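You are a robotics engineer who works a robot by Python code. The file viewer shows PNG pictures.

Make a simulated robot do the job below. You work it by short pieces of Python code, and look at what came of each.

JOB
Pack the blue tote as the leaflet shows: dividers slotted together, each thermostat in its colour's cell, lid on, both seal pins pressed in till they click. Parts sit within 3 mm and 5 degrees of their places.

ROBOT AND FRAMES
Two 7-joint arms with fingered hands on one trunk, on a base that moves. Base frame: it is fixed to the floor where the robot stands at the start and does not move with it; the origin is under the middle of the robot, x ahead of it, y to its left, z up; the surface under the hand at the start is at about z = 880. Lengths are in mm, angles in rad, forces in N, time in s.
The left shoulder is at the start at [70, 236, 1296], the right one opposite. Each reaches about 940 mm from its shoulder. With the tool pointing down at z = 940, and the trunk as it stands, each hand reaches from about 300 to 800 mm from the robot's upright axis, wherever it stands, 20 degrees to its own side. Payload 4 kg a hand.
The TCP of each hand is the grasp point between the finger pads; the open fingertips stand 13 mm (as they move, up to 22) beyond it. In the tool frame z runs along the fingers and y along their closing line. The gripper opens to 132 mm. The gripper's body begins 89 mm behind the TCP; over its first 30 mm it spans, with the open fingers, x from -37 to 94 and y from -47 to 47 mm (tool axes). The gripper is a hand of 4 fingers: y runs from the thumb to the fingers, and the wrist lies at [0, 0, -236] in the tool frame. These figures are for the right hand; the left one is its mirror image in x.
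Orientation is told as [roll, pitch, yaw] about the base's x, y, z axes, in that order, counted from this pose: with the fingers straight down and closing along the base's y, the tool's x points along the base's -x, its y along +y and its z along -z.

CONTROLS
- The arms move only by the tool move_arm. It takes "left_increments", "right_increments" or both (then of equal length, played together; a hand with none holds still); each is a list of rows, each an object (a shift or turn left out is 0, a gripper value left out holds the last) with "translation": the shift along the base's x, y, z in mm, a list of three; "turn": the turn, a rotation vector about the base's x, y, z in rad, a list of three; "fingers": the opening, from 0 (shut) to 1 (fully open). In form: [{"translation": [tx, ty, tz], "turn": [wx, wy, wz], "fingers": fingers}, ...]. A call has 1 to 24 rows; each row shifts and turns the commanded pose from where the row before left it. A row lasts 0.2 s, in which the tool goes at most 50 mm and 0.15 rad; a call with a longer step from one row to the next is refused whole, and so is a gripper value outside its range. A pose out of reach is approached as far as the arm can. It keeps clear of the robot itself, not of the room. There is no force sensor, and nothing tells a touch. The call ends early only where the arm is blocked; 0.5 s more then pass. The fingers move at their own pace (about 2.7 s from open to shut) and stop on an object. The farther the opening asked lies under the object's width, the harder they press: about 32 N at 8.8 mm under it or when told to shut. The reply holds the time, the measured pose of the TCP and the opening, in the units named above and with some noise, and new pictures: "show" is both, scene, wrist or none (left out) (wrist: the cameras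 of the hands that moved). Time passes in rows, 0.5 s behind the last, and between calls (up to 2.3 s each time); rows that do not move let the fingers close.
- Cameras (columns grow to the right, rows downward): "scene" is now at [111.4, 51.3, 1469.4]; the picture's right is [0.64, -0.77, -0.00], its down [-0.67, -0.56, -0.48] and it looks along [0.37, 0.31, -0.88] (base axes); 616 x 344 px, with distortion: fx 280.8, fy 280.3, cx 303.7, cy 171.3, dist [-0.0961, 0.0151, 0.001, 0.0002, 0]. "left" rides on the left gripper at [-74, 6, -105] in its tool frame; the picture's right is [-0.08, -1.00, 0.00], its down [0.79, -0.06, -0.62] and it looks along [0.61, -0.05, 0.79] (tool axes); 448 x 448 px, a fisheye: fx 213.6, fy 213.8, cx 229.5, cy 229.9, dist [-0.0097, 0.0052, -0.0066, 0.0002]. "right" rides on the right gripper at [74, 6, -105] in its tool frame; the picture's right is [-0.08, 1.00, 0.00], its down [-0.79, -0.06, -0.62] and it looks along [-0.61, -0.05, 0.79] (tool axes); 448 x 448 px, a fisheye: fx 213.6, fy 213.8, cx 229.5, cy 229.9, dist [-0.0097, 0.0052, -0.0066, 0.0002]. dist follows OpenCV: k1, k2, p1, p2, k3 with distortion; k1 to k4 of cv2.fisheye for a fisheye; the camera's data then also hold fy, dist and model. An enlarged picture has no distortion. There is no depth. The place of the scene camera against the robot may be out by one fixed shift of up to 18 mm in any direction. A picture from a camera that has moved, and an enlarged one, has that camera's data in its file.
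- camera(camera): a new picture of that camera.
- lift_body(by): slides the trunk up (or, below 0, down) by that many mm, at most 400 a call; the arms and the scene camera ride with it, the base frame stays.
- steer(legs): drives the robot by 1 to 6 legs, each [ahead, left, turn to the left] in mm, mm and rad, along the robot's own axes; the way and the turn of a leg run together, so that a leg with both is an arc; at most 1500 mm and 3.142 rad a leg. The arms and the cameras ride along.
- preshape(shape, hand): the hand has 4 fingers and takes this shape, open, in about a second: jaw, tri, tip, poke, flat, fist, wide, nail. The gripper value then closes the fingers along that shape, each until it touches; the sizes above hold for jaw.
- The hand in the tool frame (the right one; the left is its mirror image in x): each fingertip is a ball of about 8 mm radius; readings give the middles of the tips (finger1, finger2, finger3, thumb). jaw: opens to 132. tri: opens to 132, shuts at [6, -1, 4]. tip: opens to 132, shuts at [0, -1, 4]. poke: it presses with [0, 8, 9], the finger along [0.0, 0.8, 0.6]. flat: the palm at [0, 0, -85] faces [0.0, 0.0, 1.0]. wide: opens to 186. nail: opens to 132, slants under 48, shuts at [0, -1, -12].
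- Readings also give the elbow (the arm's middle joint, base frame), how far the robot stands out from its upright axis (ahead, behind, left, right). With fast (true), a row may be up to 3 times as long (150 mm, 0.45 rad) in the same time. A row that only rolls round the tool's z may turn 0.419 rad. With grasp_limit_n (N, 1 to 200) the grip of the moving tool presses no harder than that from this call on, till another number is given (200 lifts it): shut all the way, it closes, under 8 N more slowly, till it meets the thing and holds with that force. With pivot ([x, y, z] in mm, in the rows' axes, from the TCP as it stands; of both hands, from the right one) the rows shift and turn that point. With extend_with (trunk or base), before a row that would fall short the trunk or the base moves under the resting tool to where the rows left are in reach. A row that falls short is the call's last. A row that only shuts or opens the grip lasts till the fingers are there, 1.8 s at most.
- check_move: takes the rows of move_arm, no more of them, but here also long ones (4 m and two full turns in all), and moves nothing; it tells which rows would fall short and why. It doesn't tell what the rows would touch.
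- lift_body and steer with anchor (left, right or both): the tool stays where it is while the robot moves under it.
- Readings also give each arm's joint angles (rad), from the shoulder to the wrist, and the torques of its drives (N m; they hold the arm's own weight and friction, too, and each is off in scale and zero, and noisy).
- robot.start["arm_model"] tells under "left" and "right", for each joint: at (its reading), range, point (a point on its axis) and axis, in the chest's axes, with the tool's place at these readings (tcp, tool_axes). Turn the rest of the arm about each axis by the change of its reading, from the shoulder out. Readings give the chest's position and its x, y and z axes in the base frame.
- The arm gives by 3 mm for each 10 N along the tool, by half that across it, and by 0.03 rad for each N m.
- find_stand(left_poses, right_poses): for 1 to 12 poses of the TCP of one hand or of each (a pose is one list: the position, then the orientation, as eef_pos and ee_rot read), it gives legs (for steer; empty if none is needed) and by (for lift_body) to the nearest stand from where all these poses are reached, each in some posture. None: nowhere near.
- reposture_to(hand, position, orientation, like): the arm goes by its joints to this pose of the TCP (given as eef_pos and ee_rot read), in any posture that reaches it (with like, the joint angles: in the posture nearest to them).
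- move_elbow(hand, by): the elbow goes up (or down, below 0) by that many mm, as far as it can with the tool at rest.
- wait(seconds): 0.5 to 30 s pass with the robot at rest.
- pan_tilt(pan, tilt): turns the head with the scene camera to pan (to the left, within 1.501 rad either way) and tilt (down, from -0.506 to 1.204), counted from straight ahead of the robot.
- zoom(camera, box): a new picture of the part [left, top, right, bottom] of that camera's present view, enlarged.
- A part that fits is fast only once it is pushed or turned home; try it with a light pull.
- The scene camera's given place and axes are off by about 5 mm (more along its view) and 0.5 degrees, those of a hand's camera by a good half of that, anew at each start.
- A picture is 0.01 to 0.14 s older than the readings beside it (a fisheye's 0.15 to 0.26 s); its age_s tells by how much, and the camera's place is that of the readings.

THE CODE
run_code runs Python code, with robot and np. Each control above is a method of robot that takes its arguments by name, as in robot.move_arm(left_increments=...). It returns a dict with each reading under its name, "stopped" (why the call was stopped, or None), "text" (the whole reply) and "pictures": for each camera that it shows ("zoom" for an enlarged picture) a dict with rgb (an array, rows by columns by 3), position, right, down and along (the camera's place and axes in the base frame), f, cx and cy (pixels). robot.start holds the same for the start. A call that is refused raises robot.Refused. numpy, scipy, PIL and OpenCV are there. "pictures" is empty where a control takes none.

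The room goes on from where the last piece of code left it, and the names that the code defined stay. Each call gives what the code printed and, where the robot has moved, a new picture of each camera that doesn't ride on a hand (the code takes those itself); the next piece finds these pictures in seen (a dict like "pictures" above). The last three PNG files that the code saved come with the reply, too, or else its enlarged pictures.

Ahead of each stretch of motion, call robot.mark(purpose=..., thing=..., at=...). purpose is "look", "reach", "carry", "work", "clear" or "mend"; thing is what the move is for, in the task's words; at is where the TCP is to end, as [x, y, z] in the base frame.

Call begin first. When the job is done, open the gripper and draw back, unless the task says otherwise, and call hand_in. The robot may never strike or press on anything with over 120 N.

Request:
begin()

```text
The code runs in /workdir/runs/start0.
clock: 0.0
left_eef_pos: [333.0, 417.6, 1214.0]
left_ee_rot: [-0.001, 0.002, 0.001]
left_opening: 131.8
left_shape: jaw
left_fingertips: [[-23.1, 74.2, 4.8], [0.2, 73.8, 4.9], [23.6, 73.9, 5.1], [-0.4, -76.2, 4.5]]
left_joint angles: [0.257, 2.334, 0.049, 2.225, -1.316, 0.782, -2.466]
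left_joint torques: [5.56, 9.45, 5.06, -6.03, -0.11, 0.13, 0.06]
left_elbow: [37.0, 484.9, 1533.8]
right_eef_pos: [403.8, 73.2, 1200.0]
right_ee_rot: [-0.001, 0.0, 0.001]
right_opening: 132.2
right_shape: jaw
right_fingertips: [[23.5, 74.3, 4.3], [-0.5, 74.1, 5.1], [-23.0, 73.6, 5.1], [0.5, -74.5, 4.2]]
right_joint angles: [2.379, 0.031, -1.778, 1.758, -1.218, 0.757, 1.778]
right_joint torques: [14.77, 6.98, 6.1, -4.65, 0.04, -0.04, -0.15]
right_elbow: [313.7, -216.5, 1543.5]
trunk travel left (down, up): [-775.0, 165.0]
robot x, y, heading: [-0.2, -0.2, -0.003]
stands out: [454.0, 288.0, 572.0, 296.0]
chest position: [2.1, 2.9, 1295.8]
chest axes: [[1.0, 0.0, -0.0023], [0.0, 1.0, -0.0018], [0.0023, 0.0018, 1.0]]
head pan, tilt: [0.698, 1.066]
at 0 s; pictures: scene
```

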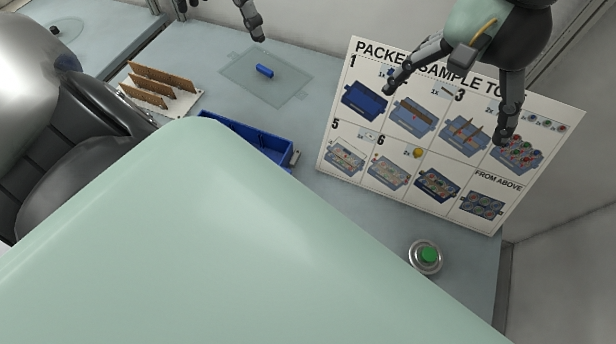

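```python
import numpy as np, cv2
from PIL import Image
print(robot.start.keys())
print(robot.start['arm_model'])
def save(p,name,scale=1):
    im=Image.fromarray(p['rgb'])
    if scale!=1: im=im.resize((int(im.width*scale),int(im.height*scale)),Image.LANCZOS)
    im.save(name)
l=robot.camera(camera='left'); r=robot.camera(camera='right'); s=robot.camera(camera='scene')
print(l['text'])
print({k:v for k,v in l['pictures']['left'].items() if k!='rgb'})
print({k:v for k,v in s['pictures']['scene'].items() if k!='rgb'})
save(l['pictures']['left'],'l.png',2); save(r['pictures']['right'],'r.png',2); save(s['pictures']['scene'],'s.png',2)
```

```text
dict_keys(['stopped', 'text', 'clock', 'left_eef_pos', 'left_ee_rot', 'left_opening', 'left_shape', 'left_fingertips', 'left_joint angles', 'left_joint torques', 'left_elbow', 'right_eef_pos', 'right_ee_rot', 'right_opening', 'right_shape', 'right_fingertips', 'right_joint angles', 'right_joint torques', 'right_elbow', 'trunk travel left (down, up)', 'robot x, y, heading', 'stands out', 'chest position', 'chest axes', 'head pan, tilt', 'pictures', 'arm_model'])
{'left': {'at': [0.25674, 2.33298, 0.04939, 2.22477, -1.31633, 0.78173, -2.46528], 'range': [[-1.15192, 2.96706], [-0.40143, 2.56563], [-2.56563, 2.56563], [0.03491, 2.51327], [-1.46608, 1.46608], [-2.00713, 2.00713], [-3.00197, 3.00197]], 'point': [[67.0, 160.0, 0.7], [67.0, 233.2, 0.8], [48.6, 308.5, 70.5], [35.6, 483.0, 242.3], [292.3, 369.6, 215.0], [327.1, 412.8, 159.5], [327.3, 412.9, 104.5]], 'axis': [[0.0, -1.0, -0.0018], [0.9667, -0.0004, 0.2561], [0.1769, -0.7221, -0.6688], [0.2327, 0.6909, -0.6845], [-0.4414, -0.5521, -0.7073], [-0.7802, 0.6255, -0.0014], [-0.0037, -0.0023, 1.0]], 'slides': [False, False, False, False, False, False, False], 'tcp': [327.9, 413.4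, -76.8], 'tool_axes': [[-1.0, -0.0005, -0.0037], [-0.0005, 1.0, 0.0023], [0.0037, 0.0023, -1.0]]}, 'right': {'at': [2.37958, 0.03176, -1.77797, 1.75702, -1.21754, 0.758, 1.77814], 'range': [[-1.15192, 2.96706], [-0.40143, 2.56563], [-2.56563, 2.56563], [0.03491, 2.51327], [-1.46608, 1.46608], [-2.00713, 2.00713], [-3.00197, 3.00197]], 'point': [[67.0, -164.5, 0.1], [67.0, -237.8, 0.0], [138.8, -241.2, 75.5], [311.5, -218.6, 248.0], [344.9, 57.2, 199.8], [398.0, 68.4, 143.0], [398.2, 68.5, 88.0]], 'axis': [[0.0, -1.0, -0.0018], [0.7251, 0.0012, -0.6887], [0.6883, -0.033, 0.7247], [-0.7051, 0.2044, 0.679], [0.708, 0.1487, 0.6904], [-0.2063, 0.9785, 0.0008], [0.0038, 0.0016, -1.0]], 'slides': [False, False, False, False, False, False, False], 'tcp': [398.8, 68.8, -93.3], 'tool_axes': [[-1.0, -0.0004, -0.0038], [-0.0004, 1.0, 0.0016], [0.0038, 0.0016, -1.0]]}}
taken
{'position': array([ 408.3,  424.6, 1321.5]), 'right': array([ 7.690e-02, -9.971e-01,  8.000e-04]), 'down': array([-0.7838, -0.06  ,  0.6181]), 'along': array([-0.6163, -0.0482, -0.786 ]), 'f': 213.6, 'cx': 229.5, 'cy': 229.9, 'fy': 213.8, 'dist': array([-0.0097,  0.0052, -0.0066,  0.0002]), 'model': 'fisheye', 'age_s': 0.171}
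{'position': array([ 111.4,   51.3, 1469.4]), 'right': array([ 6.430e-01, -7.659e-01, -1.000e-04]), 'down': array([-0.6719, -0.564 , -0.4801]), 'along': array([ 0.3677,  0.3088, -0.8772]), 'f': 280.8, 'cx': 303.7, 'cy': 171.3, 'fy': 280.3, 'dist': array([-0.0961,  0.0151,  0.001 ,  0.0002,  0.    ]), 'model': 'radial', 'age_s': 0.034}
at 0 s; pictures: l.png, r.png, s.png
```

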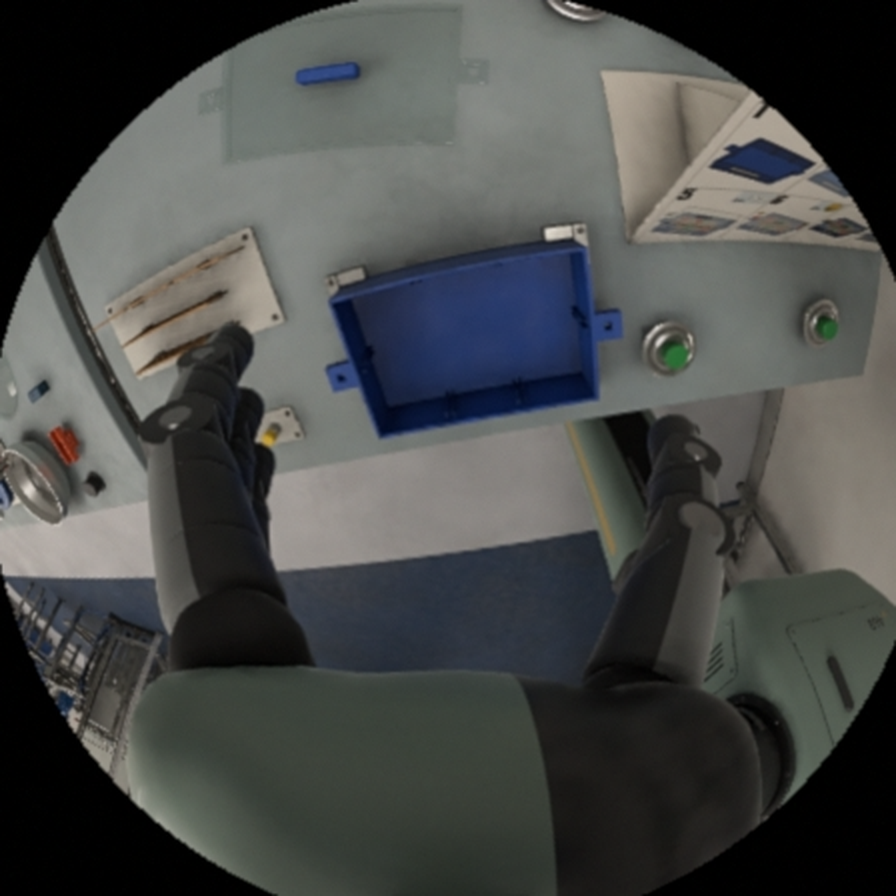

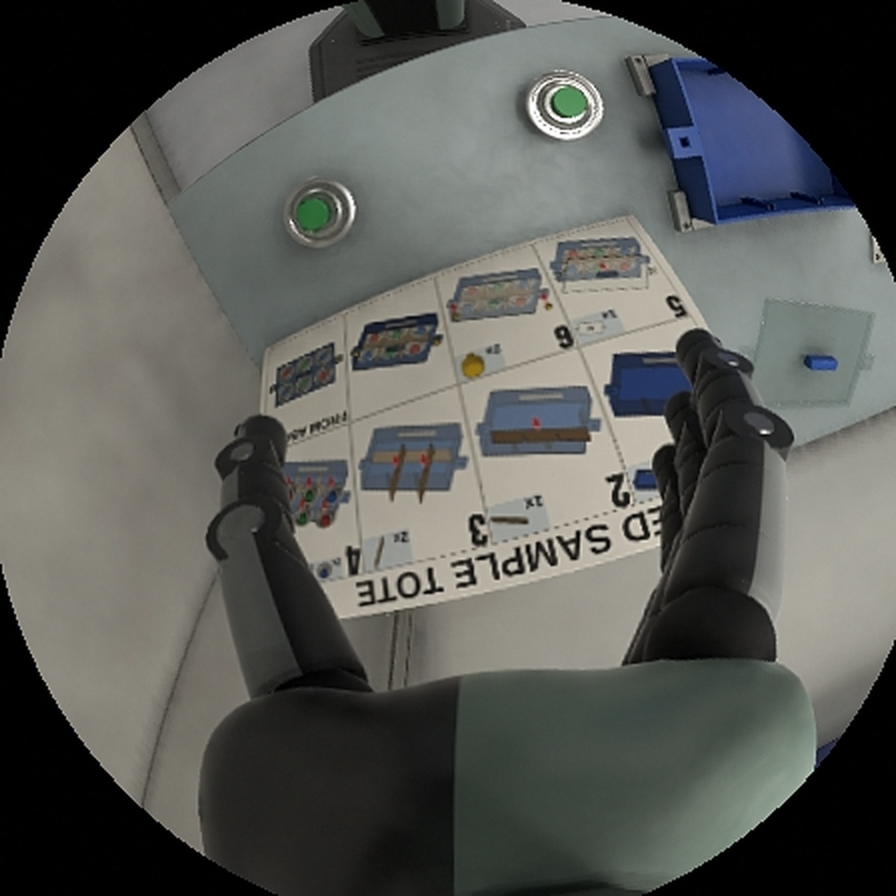

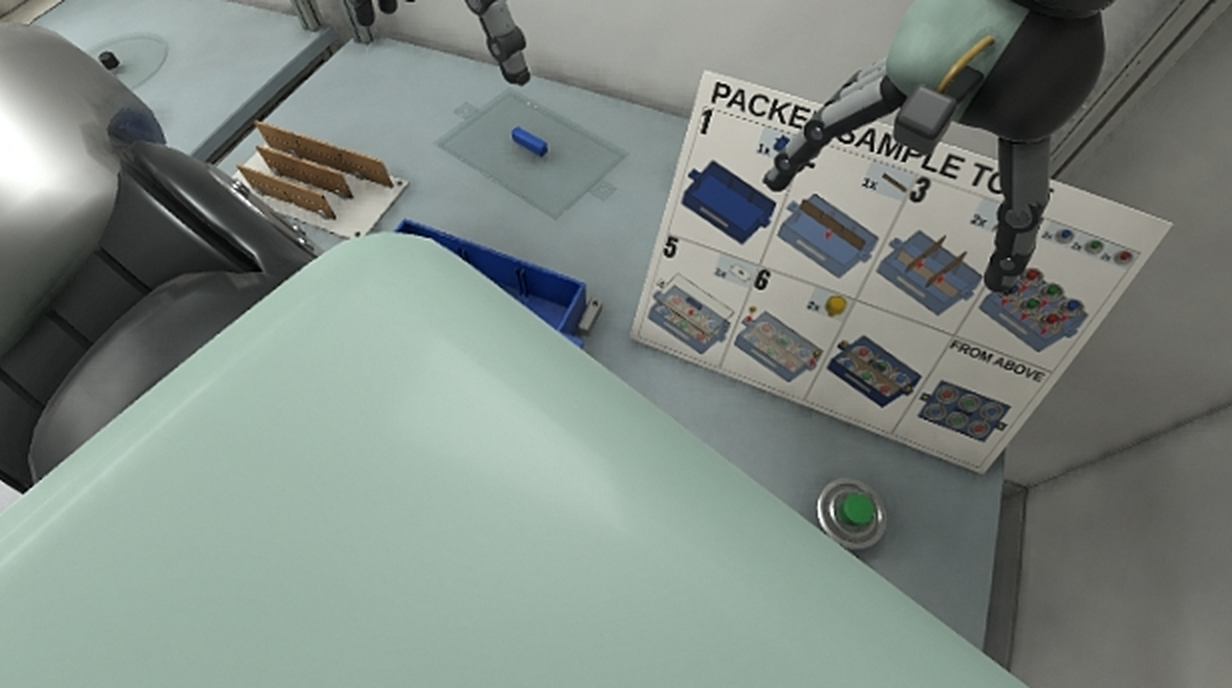

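```python
def zoom(cam,box,name=None,scale=1):
    z=robot.zoom(camera=cam,box=box)['pictures']['zoom']
    if name: save(z,name,scale)
    return z
z=zoom('scene',[310,30,590,240],'z1.png'); print(z['rgb'].shape,{k:v for k,v in z.items() if k!='rgb'})
z=zoom('scene',[450,165,520,230],'z2.png')
z=zoom('scene',[480,100,580,185],'z3.png')
```

```text
(346, 616, 3) {'position': array([ 111.4,   51.3, 1469.4]), 'right': array([ 6.430e-01, -7.659e-01, -1.000e-04]), 'down': array([-0.6719, -0.564 , -0.4801]), 'along': array([ 0.3677,  0.3088, -0.8772]), 'f': 409.7, 'cx': 82.8, 'cy': 235.2, 'age_s': 0.034}
at 0 s; pictures: z1.png, z2.png, z3.png
```

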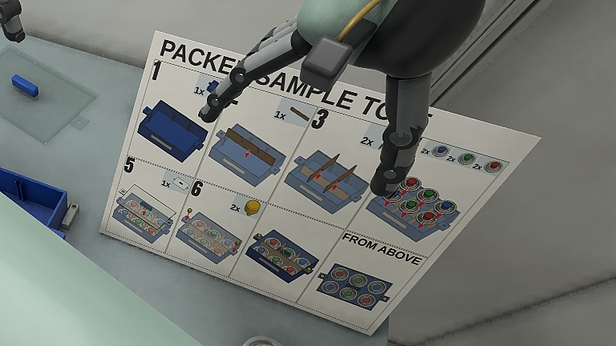

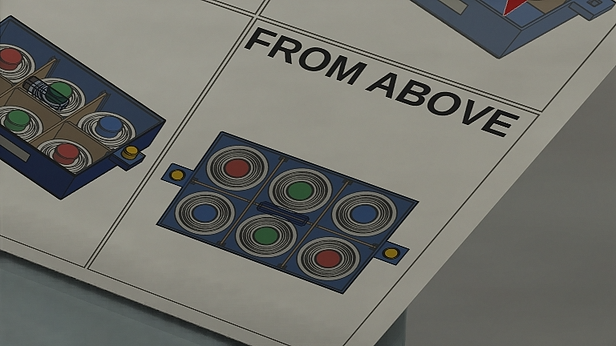

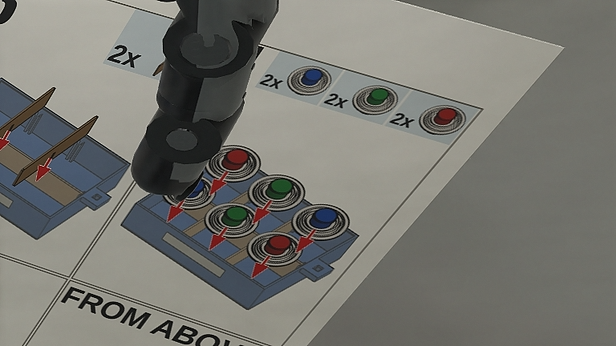

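```python
z=zoom('scene',[335,60,445,145],'z1.png',2)
z=zoom('scene',[420,90,500,165],'z2.png',2)
z=zoom('scene',[315,115,425,195],'z3.png',2)
```

```text
at 0 s; pictures: z1.png, z2.png, z3.png
```

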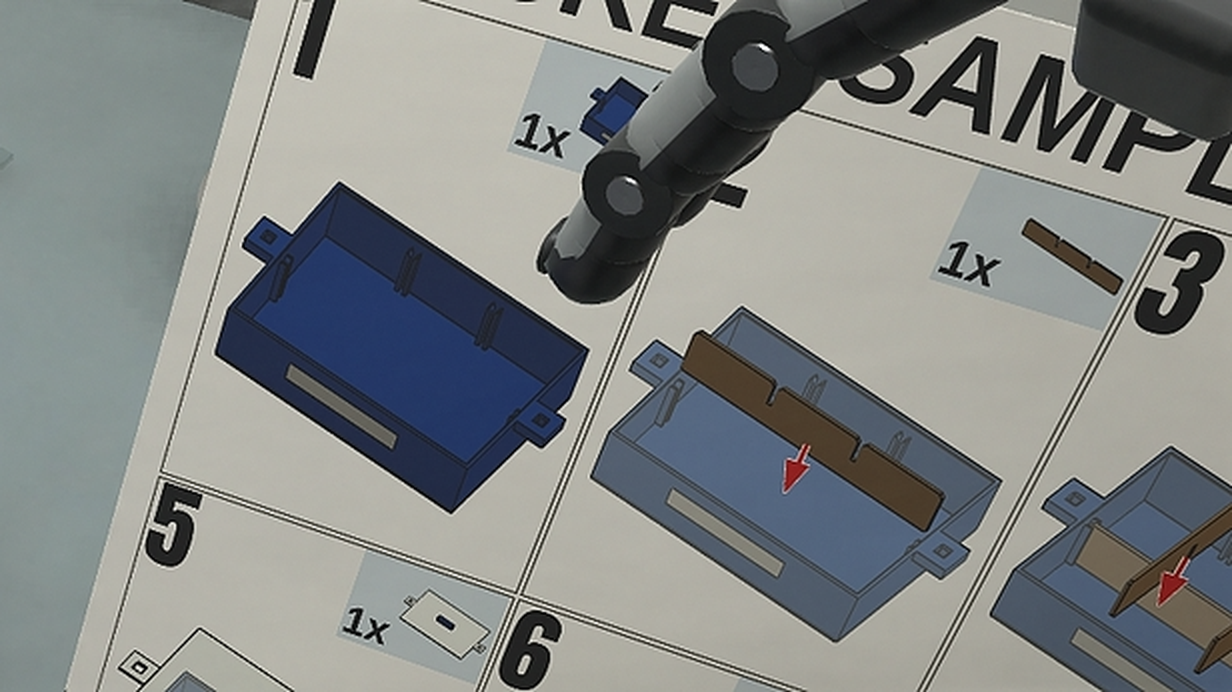

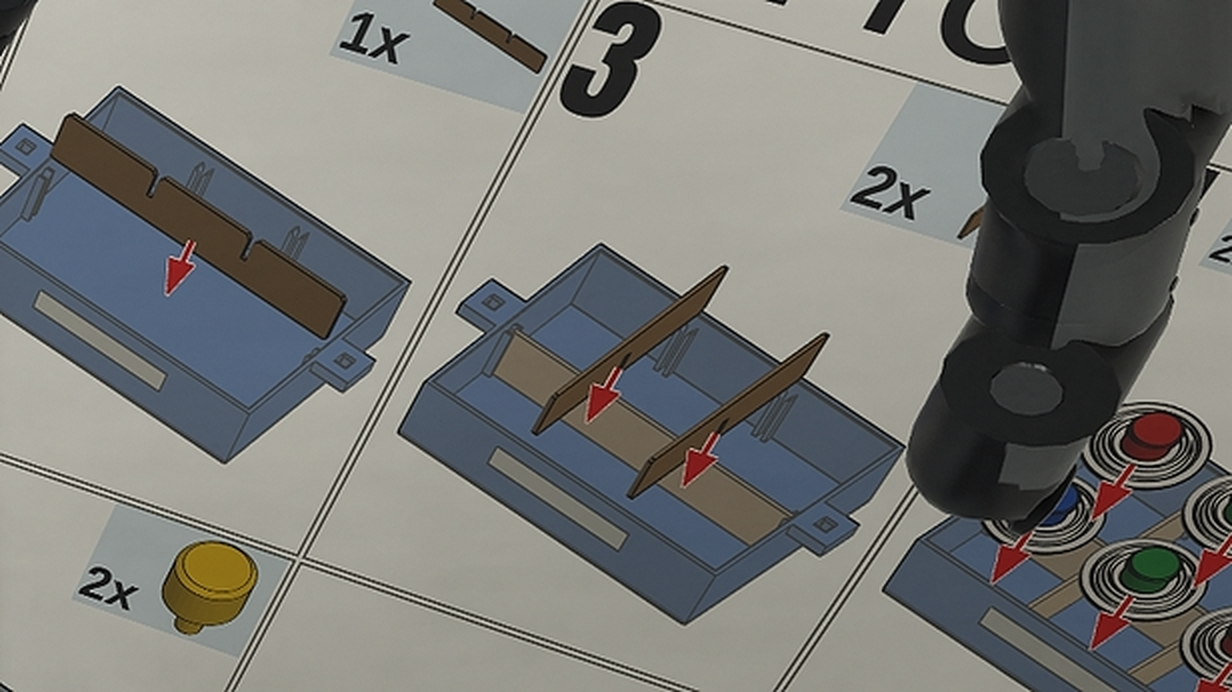

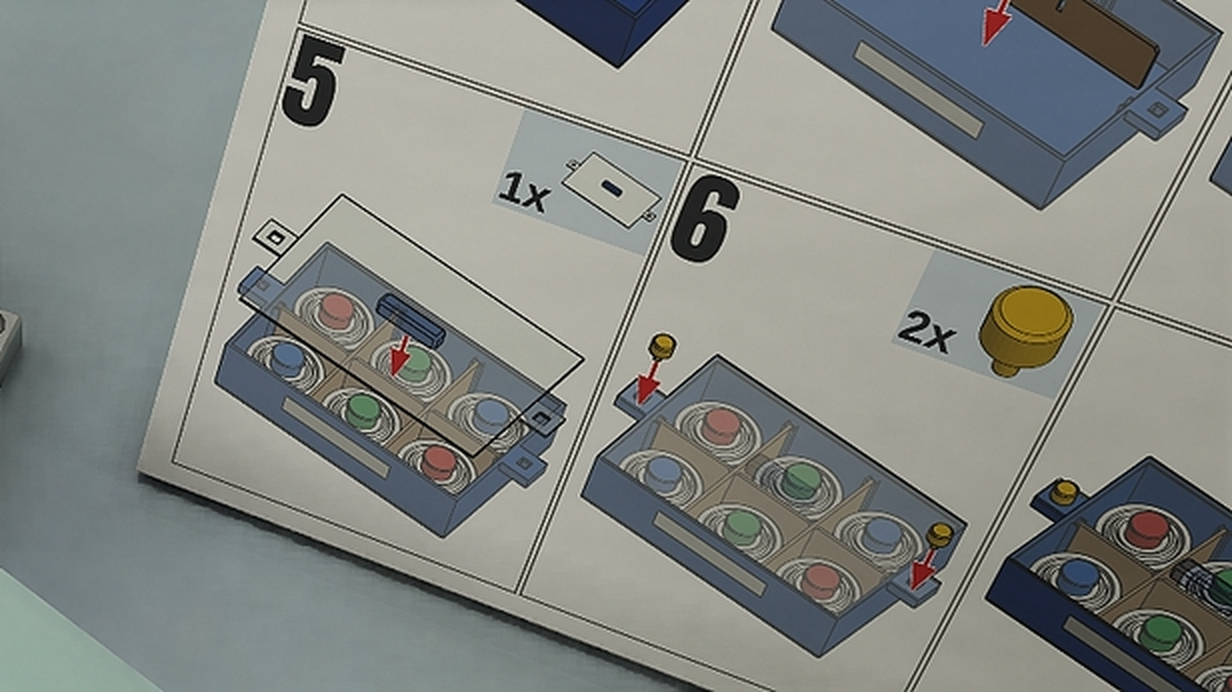

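```python
from PIL import ImageDraw
def proj(p,P):
    P=np.atleast_2d(np.asarray(P,float))-p['position']
    x=P@p['right']; y=P@p['down']; z=P@p['along']
    fx=p['f']; fy=p.get('fy',fx); m=p.get('model',None)
    if m=='fisheye':
        r=np.hypot(x,y); th=np.arctan2(r,z); k=p['dist']
        td=th*(1+k[0]*th**2+k[1]*th**4+k[2]*th**6+k[3]*th**8)
        s=td/np.maximum(r,1e-9); u=fx*x*s+p['cx']; v=fy*y*s+p['cy']
        bad=th>1.35
    else:
        zz=np.where(z>1e-6,z,1e-6); a=x/zz;b=y/zz; bad=z<=1e-6
        if m=='radial':
            k1,k2,p1,p2,k3=p['dist']; r2=a*a+b*b; g=1+k1*r2+k2*r2**2+k3*r2**3
            bad=bad|(r2>3)
            a,b=a*g+2*p1*a*b+p2*(r2+2*a*a), b*g+p1*(r2+2*b*b)+2*p2*a*b
        u=fx*a+p['cx']; v=fy*b+p['cy']
    u=np.where(bad,-1e4,u); v=np.where(bad,-1e4,v)
    return np.stack([u,v],-1)
def ray(p,uv):
    u,v=uv; fx=p['f']; fy=p.get('fy',fx); m=p.get('model',None)
    a=(u-p['cx'])/fx; b=(v-p['cy'])/fy
    if m=='fisheye':
        td=np.hypot(a,b); k=p['dist']; th=td
        for _ in range(30): th=td/(1+k[0]*th**2+k[1]*th**4+k[2]*th**6+k[3]*th**8)
        d=np.array([a/max(td,1e-9)*np.sin(th),b/max(td,1e-9)*np.sin(th),np.cos(th)])
    elif m=='radial':
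        k1,k2,p1,p2,k3=p['dist']; x,y=a,b
        for _ in range(50):
            r2=x*x+y*y; g=1+k1*r2+k2*r2**2+k3*r2**3
            x=(a-2*p1*x*y-p2*(r2+2*x*x))/g; y=(b-p1*(r2+2*y*y)-2*p2*x*y)/g
        d=np.array([x,y,1.])
    else: d=np.array([a,b,1.])
    d=d[0]*p['right']+d[1]*p['down']+d[2]*p['along']
    return d/np.linalg.norm(d)
def onz(p,uv,z):
    d=ray(p,uv); t=(z-p['position'][2])/d[2]; return p['position']+t*d
def tri(obs):
    A=np.zeros((3,3));b=np.zeros(3)
    for p,uv in obs:
        d=ray(p,uv); M=np.eye(3)-np.outer(d,d); A+=M; b+=M@p['position']
    X=np.linalg.solve(A,b)
    res=[np.linalg.norm(np.cross(X-p['position'],ray(p,uv))) for p,uv in obs]
    return X,np.round(res,2)
def ortho(p,z,xr,yr,res=1.0,grid=50,name=None):
    # picture: up = +x, left = +y
    xs=np.arange(xr[1],xr[0],-res); ys=np.arange(yr[1],yr[0],-res)
    X,Y=np.meshgrid(xs,ys,indexing='ij')
    uv=proj(p,np.stack([X.ravel(),Y.ravel(),np.full(X.size,z)],-1)).reshape(X.shape+(2,)).astype(np.float32)
    im=cv2.remap(p['rgb'],uv[...,0],uv[...,1],cv2.INTER_CUBIC)
    I=Image.fromarray(im); d=ImageDraw.Draw(I,'RGBA')
    if grid:
        for x in np.arange(np.ceil(xr[0]/grid)*grid,xr[1],grid):
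            r=(xr[1]-x)/res; d.line([(0,r),(I.width,r)],fill=(255,255,0,70)); d.text((2,r),str(int(x)),fill=(255,255,0,255))
        for y in np.arange(np.ceil(yr[0]/grid)*grid,yr[1],grid):
            c=(yr[1]-y)/res; d.line([(c,0),(c,I.height)],fill=(255,255,0,70)); d.text((c+2,2),str(int(y)),fill=(255,255,0,255))
    if name: I.save(name)
    return I
L0=l['pictures']['left']; R0=r['pictures']['right']; S0=s['pictures']['scene']
ortho(L0,880,(-100,750),(-300,1100),1.2,name='o1.png')
ortho(R0,880,(-100,750),(-300,1100),1.2,name='o2.png')
ortho(S0,880,(-100,750),(-300,1100),1.2,name='o3.png')
```

```text
at 0 s; pictures: o1.png, o2.png, o3.png
```

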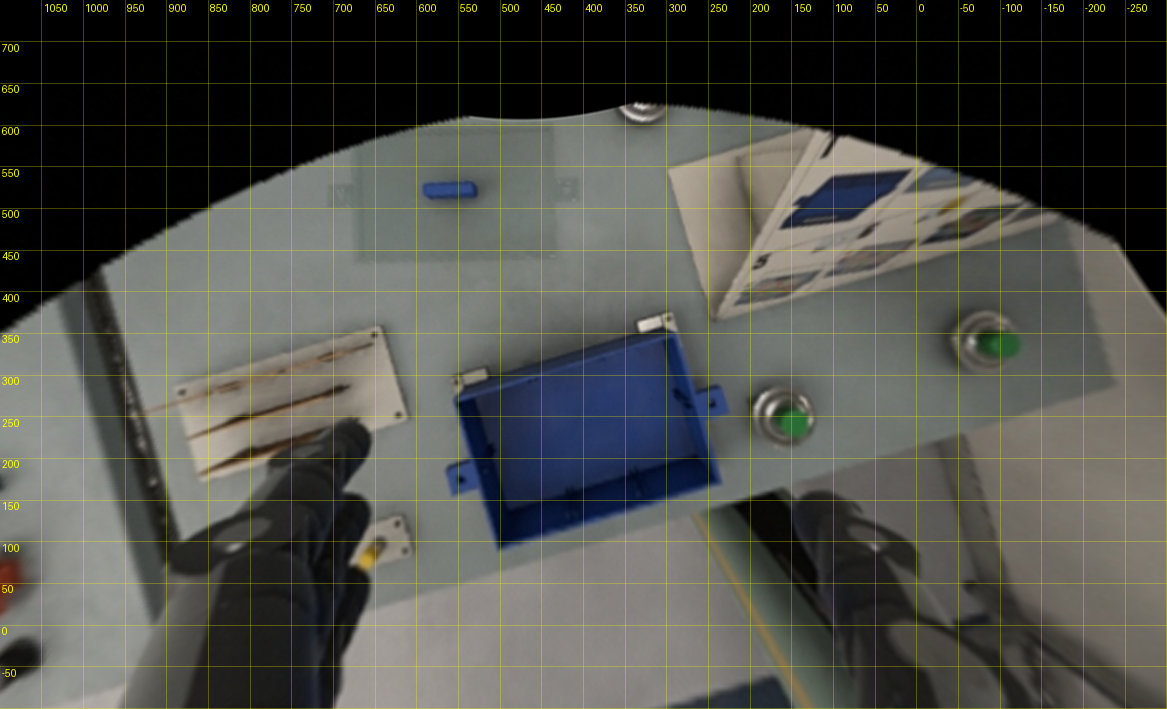

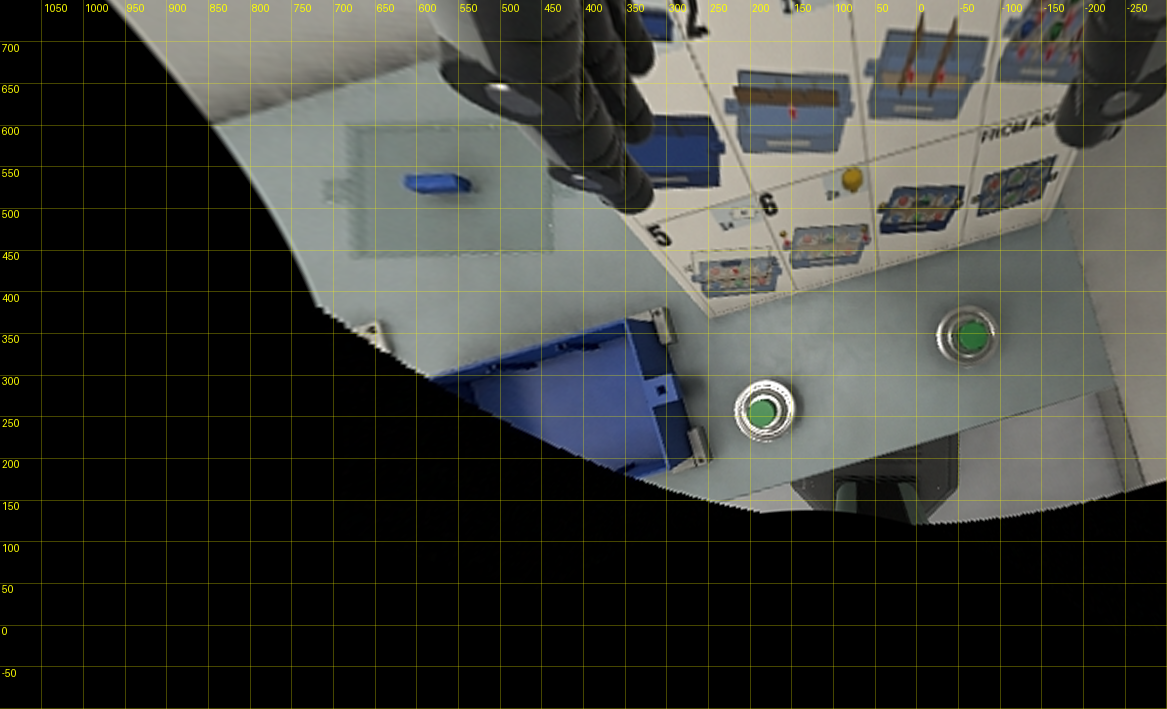

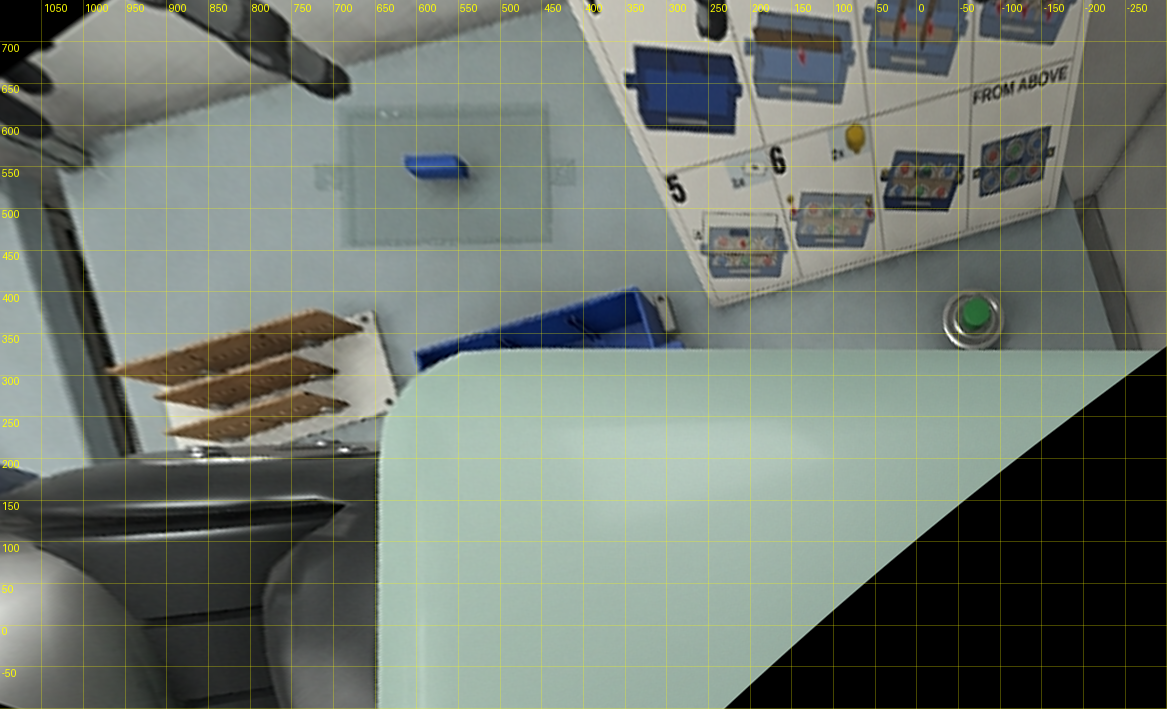

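```python
z=zoom('left',[0,150,130,280],'z1.png',2)
z=zoom('left',[240,0,400,130],'z2.png',2)
z=zoom('left',[40,100,170,230],'z3.png',2)
```

```text
at 0 s; pictures: z1.png, z2.png, z3.png
```

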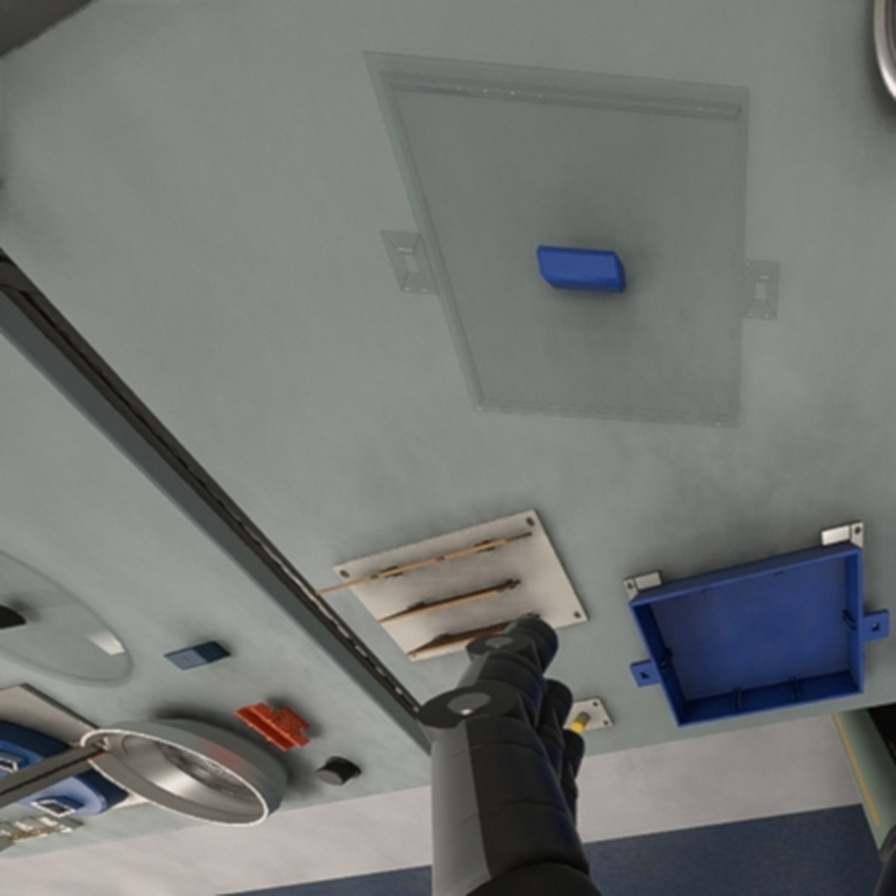

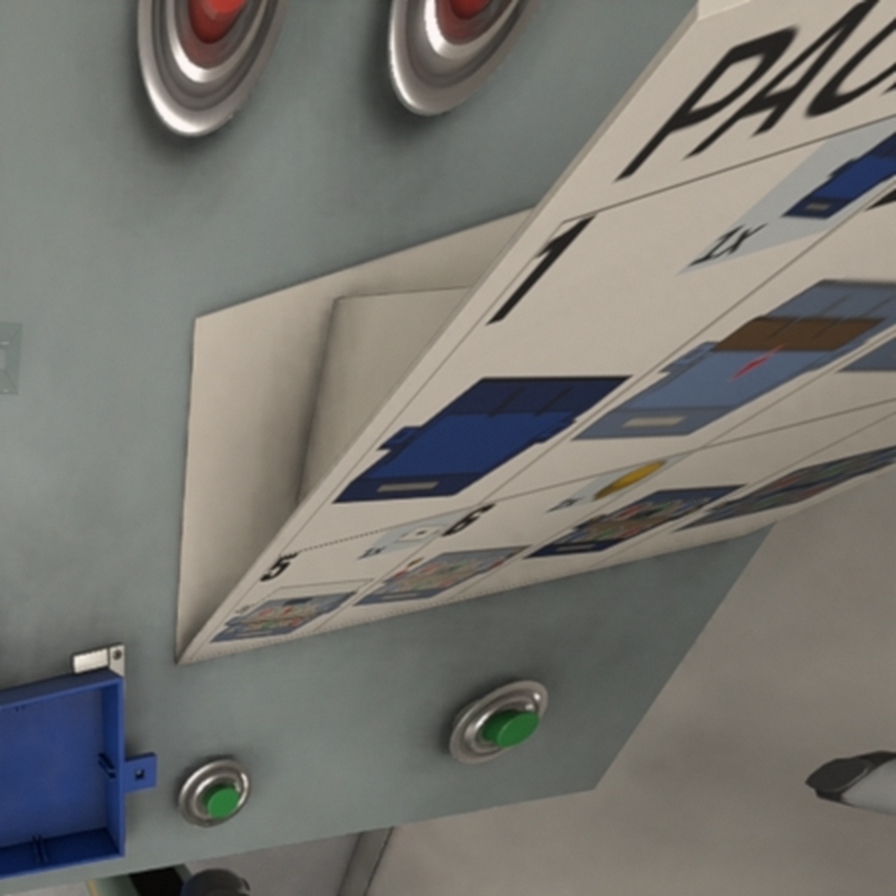

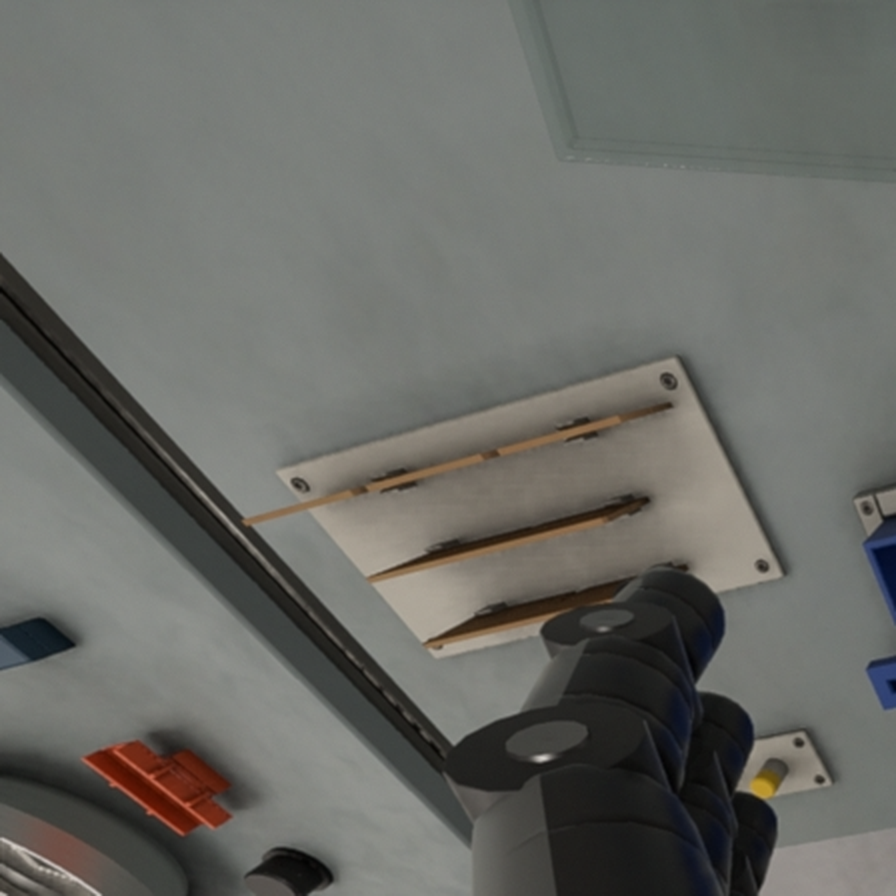

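```python
za=zoom('left',[280,0,448,100],'z1.png',2); print({k:v for k,v in za.items() if k!='rgb'})
zb=zoom('left',[330,0,448,200],'z2.png',2)
zc=zoom('right',[100,280,448,448],'z3.png',2)
```

```text
{'position': array([ 408.3,  424.6, 1321.5]), 'right': array([ 7.690e-02, -9.971e-01,  8.000e-04]), 'down': array([-0.7838, -0.06  ,  0.6181]), 'along': array([-0.6163, -0.0482, -0.786 ]), 'f': 240.1, 'cx': -67.1, 'cy': 514.7, 'age_s': 0.171}
at 0 s; pictures: z1.png, z2.png, z3.png
```

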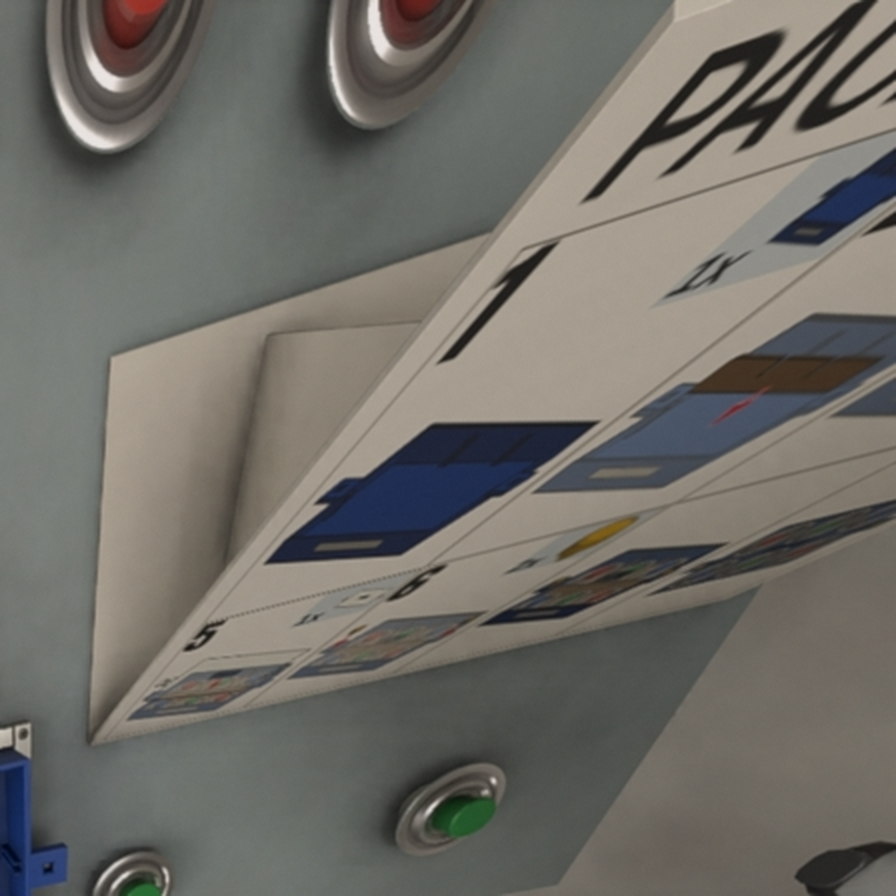

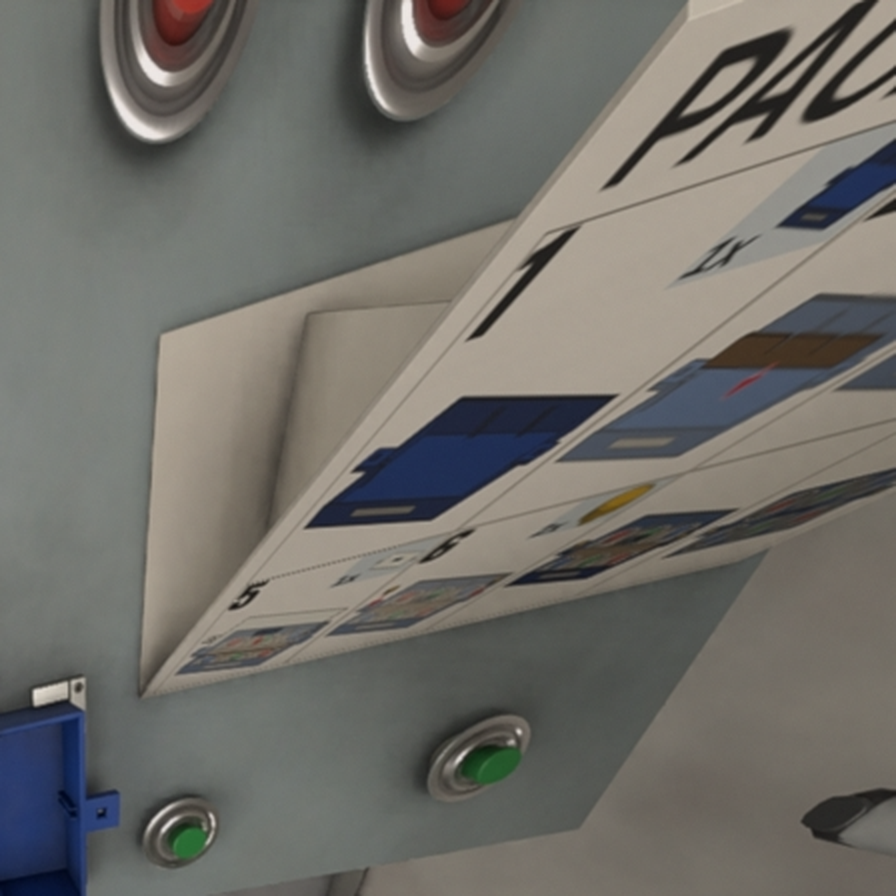

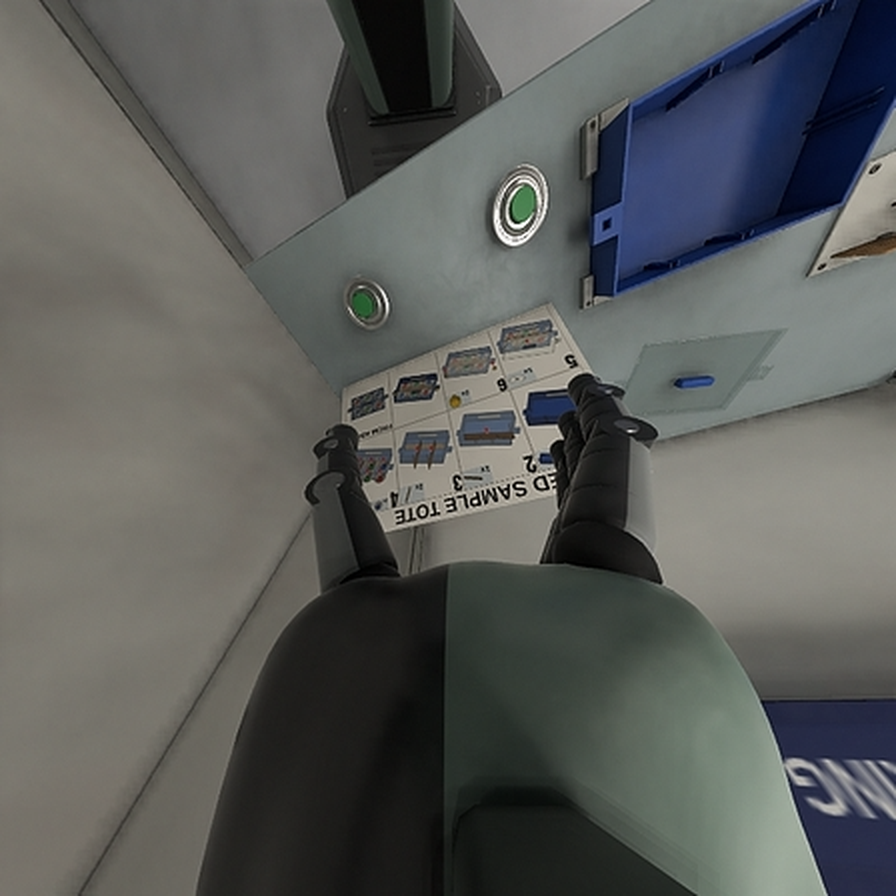

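```python
print('leaf TL',tri([(S0,(352,36)),(za,(675/2,22/2))]))
print('leaf BL',tri([(S0,(316,169)),(L0,(632/2,241/2)),(R0,(634/2,215/2))]))
print('leaf BR',tri([(S0,(491.5,236)),(R0,(265/2,348/2))]))
print('lid handle',tri([(S0,(529/2,139/2)),(L0,(328/2,72/2)),(R0,(820/2,362/2))]))
print('green1',tri([(L0,(675/2,353/2)),(R0,(570/2,101/2))]))
print('green2',tri([(L0,(826/2,327/2)),(R0,(313/2,213/2)),(S0,(857/2,508/2))]))
print('tote far right rim',tri([(L0,(585/2,240/2)),(R0,(717/2,222/2)),(S0,(586/2,281/2))]))
print('tote near right rim',tri([(L0,(599/2,399/2)),(R0,(668/2,58/2))]))
print('ear hole',tri([(L0,(609/2,325/2)),(R0,(684/2,142/2))]))
for uv in [(190/2,100/2),(450/2,60/2)]: pass
print(onz(za,(135/2,10/2),915),onz(za,(415/2,0),915))
```

```text
leaf TL (array([ 515.11878178,  281.42082618, 1143.70788789]), array([7.58, 7.58]))
leaf BL (array([370.70123797, 241.60667297, 895.30239249]), array([7.8 , 3.94, 4.17]))
leaf BR (array([ 483.88907263, -152.76711077,  897.7870541 ]), array([6.75, 6.75]))
lid handle (array([519.41079132, 545.96812025, 911.3587465 ]), array([8.08, 5.77, 5.84]))
green1 (array([262.43523459, 176.77529916, 924.41462056]), array([0.06, 0.06]))
green2 (array([348.05588777, -54.88874137, 921.9770844 ]), array([6.19, 3.95, 9.97]))
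tote far right rim (array([366.67683272, 307.32736034, 949.64166798]), array([4.31, 6.15, 8.41]))
tote near right rim (array([208.1598046 , 261.44240119, 945.88674761]), array([2.19, 2.19]))
ear hole (array([289.67669608, 271.64327865, 947.36908771]), array([1.14, 1.14]))
[619.66272423 331.62195633 915.        ] [630.20267653 220.4056428  915.        ]
at 0 s; pictures: none, as the robot has not moved
```

```python
robot.mark(purpose='reach',thing='long divider (square up to the table)',at=[155,682,1214])
a=robot.steer(legs=[[-43,196,0.279]])
print(a['text'])
robot.mark(purpose='look',thing='blue tote and parts',at=[155,682,1214])
b=robot.pan_tilt(pan=0.35,tilt=1.15)
print(b['text'])
S1=b['pictures']['scene']
L1=robot.camera(camera='left')['pictures']['left']; R1=robot.camera(camera='right')['pictures']['right']
save(L1,'l.png',2); save(R1,'r.png',2); save(S1,'s.png',2)
```

```text
clock: 2.2
left_eef_pos: [134.6, 682.1, 1214.1]
left_ee_rot: [-0.005, 0.003, 0.281]
left_opening: 131.8
left_shape: jaw
left_fingertips: [[-23.1, 74.2, 4.8], [0.2, 73.8, 4.9], [23.6, 73.9, 5.1], [-0.4, -76.2, 4.5]]
left_joint angles: [0.258, 2.332, 0.047, 2.224, -1.318, 0.782, -2.468]
left_joint torques: [4.92, 10.49, 5.82, -5.97, 0.0, 0.25, 0.06]
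left_elbow: [-163.8, 662.1, 1533.4]
right_eef_pos: [297.5, 369.3, 1201.0]
right_ee_rot: [-0.006, 0.001, 0.28]
right_opening: 132.2
right_shape: jaw
right_fingertips: [[23.5, 74.3, 4.3], [-0.5, 74.1, 5.1], [-23.0, 73.6, 5.1], [0.5, -74.5, 4.2]]
right_joint angles: [2.381, 0.03, -1.777, 1.754, -1.218, 0.761, 1.777]
right_joint torques: [14.75, 7.73, 5.61, -4.56, 0.01, -0.11, -0.21]
right_elbow: [294.1, 68.4, 1544.6]
trunk travel left (down, up): [-775.0, 165.0]
robot x, y, heading: [-71.3, 181.2, 0.281]
stands out: [454.0, 288.0, 575.0, 294.0]
chest position: [-68.5, 190.6, 1295.6]
chest axes: [[0.9609, 0.2768, -0.0019], [-0.2768, 0.9609, -0.0038], [0.0007, 0.0042, 1.0]]
head pan, tilt: [0.698, 1.066]
clock: 3.4
left_eef_pos: [135.8, 679.6, 1215.0]
left_ee_rot: [-0.001, 0.001, 0.279]
left_opening: 131.8
left_shape: jaw
left_fingertips: [[-23.1, 74.2, 4.8], [0.2, 73.8, 4.9], [23.6, 73.9, 5.1], [-0.4, -76.2, 4.5]]
left_joint angles: [0.258, 2.332, 0.045, 2.224, -1.318, 0.782, -2.468]
left_joint torques: [5.65, 9.11, 5.53, -6.04, -0.13, 0.19, 0.02]
left_elbow: [-163.8, 662.1, 1533.4]
right_eef_pos: [298.1, 368.2, 1200.6]
right_ee_rot: [-0.004, 0.001, 0.28]
right_opening: 132.2
right_shape: jaw
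right_fingertips: [[23.5, 74.3, 4.3], [-0.5, 74.1, 5.1], [-23.0, 73.6, 5.1], [0.5, -74.5, 4.2]]
right_joint angles: [2.381, 0.03, -1.777, 1.756, -1.218, 0.761, 1.778]
right_joint torques: [14.58, 6.81, 5.99, -4.68, 0.01, -0.04, -0.15]
right_elbow: [292.5, 63.3, 1542.4]
trunk travel left (down, up): [-775.0, 165.0]
robot x, y, heading: [-71.2, 181.0, 0.28]
stands out: [454.0, 288.0, 573.0, 296.0]
chest position: [-66.2, 188.8, 1295.3]
chest axes: [[0.9611, 0.2763, -0.0023], [-0.2763, 0.9611, -0.0019], [0.0016, 0.0025, 1.0]]
head pan, tilt: [0.351, 1.148]
at 3 s; pictures: scene, l.png, r.png, s.png
```

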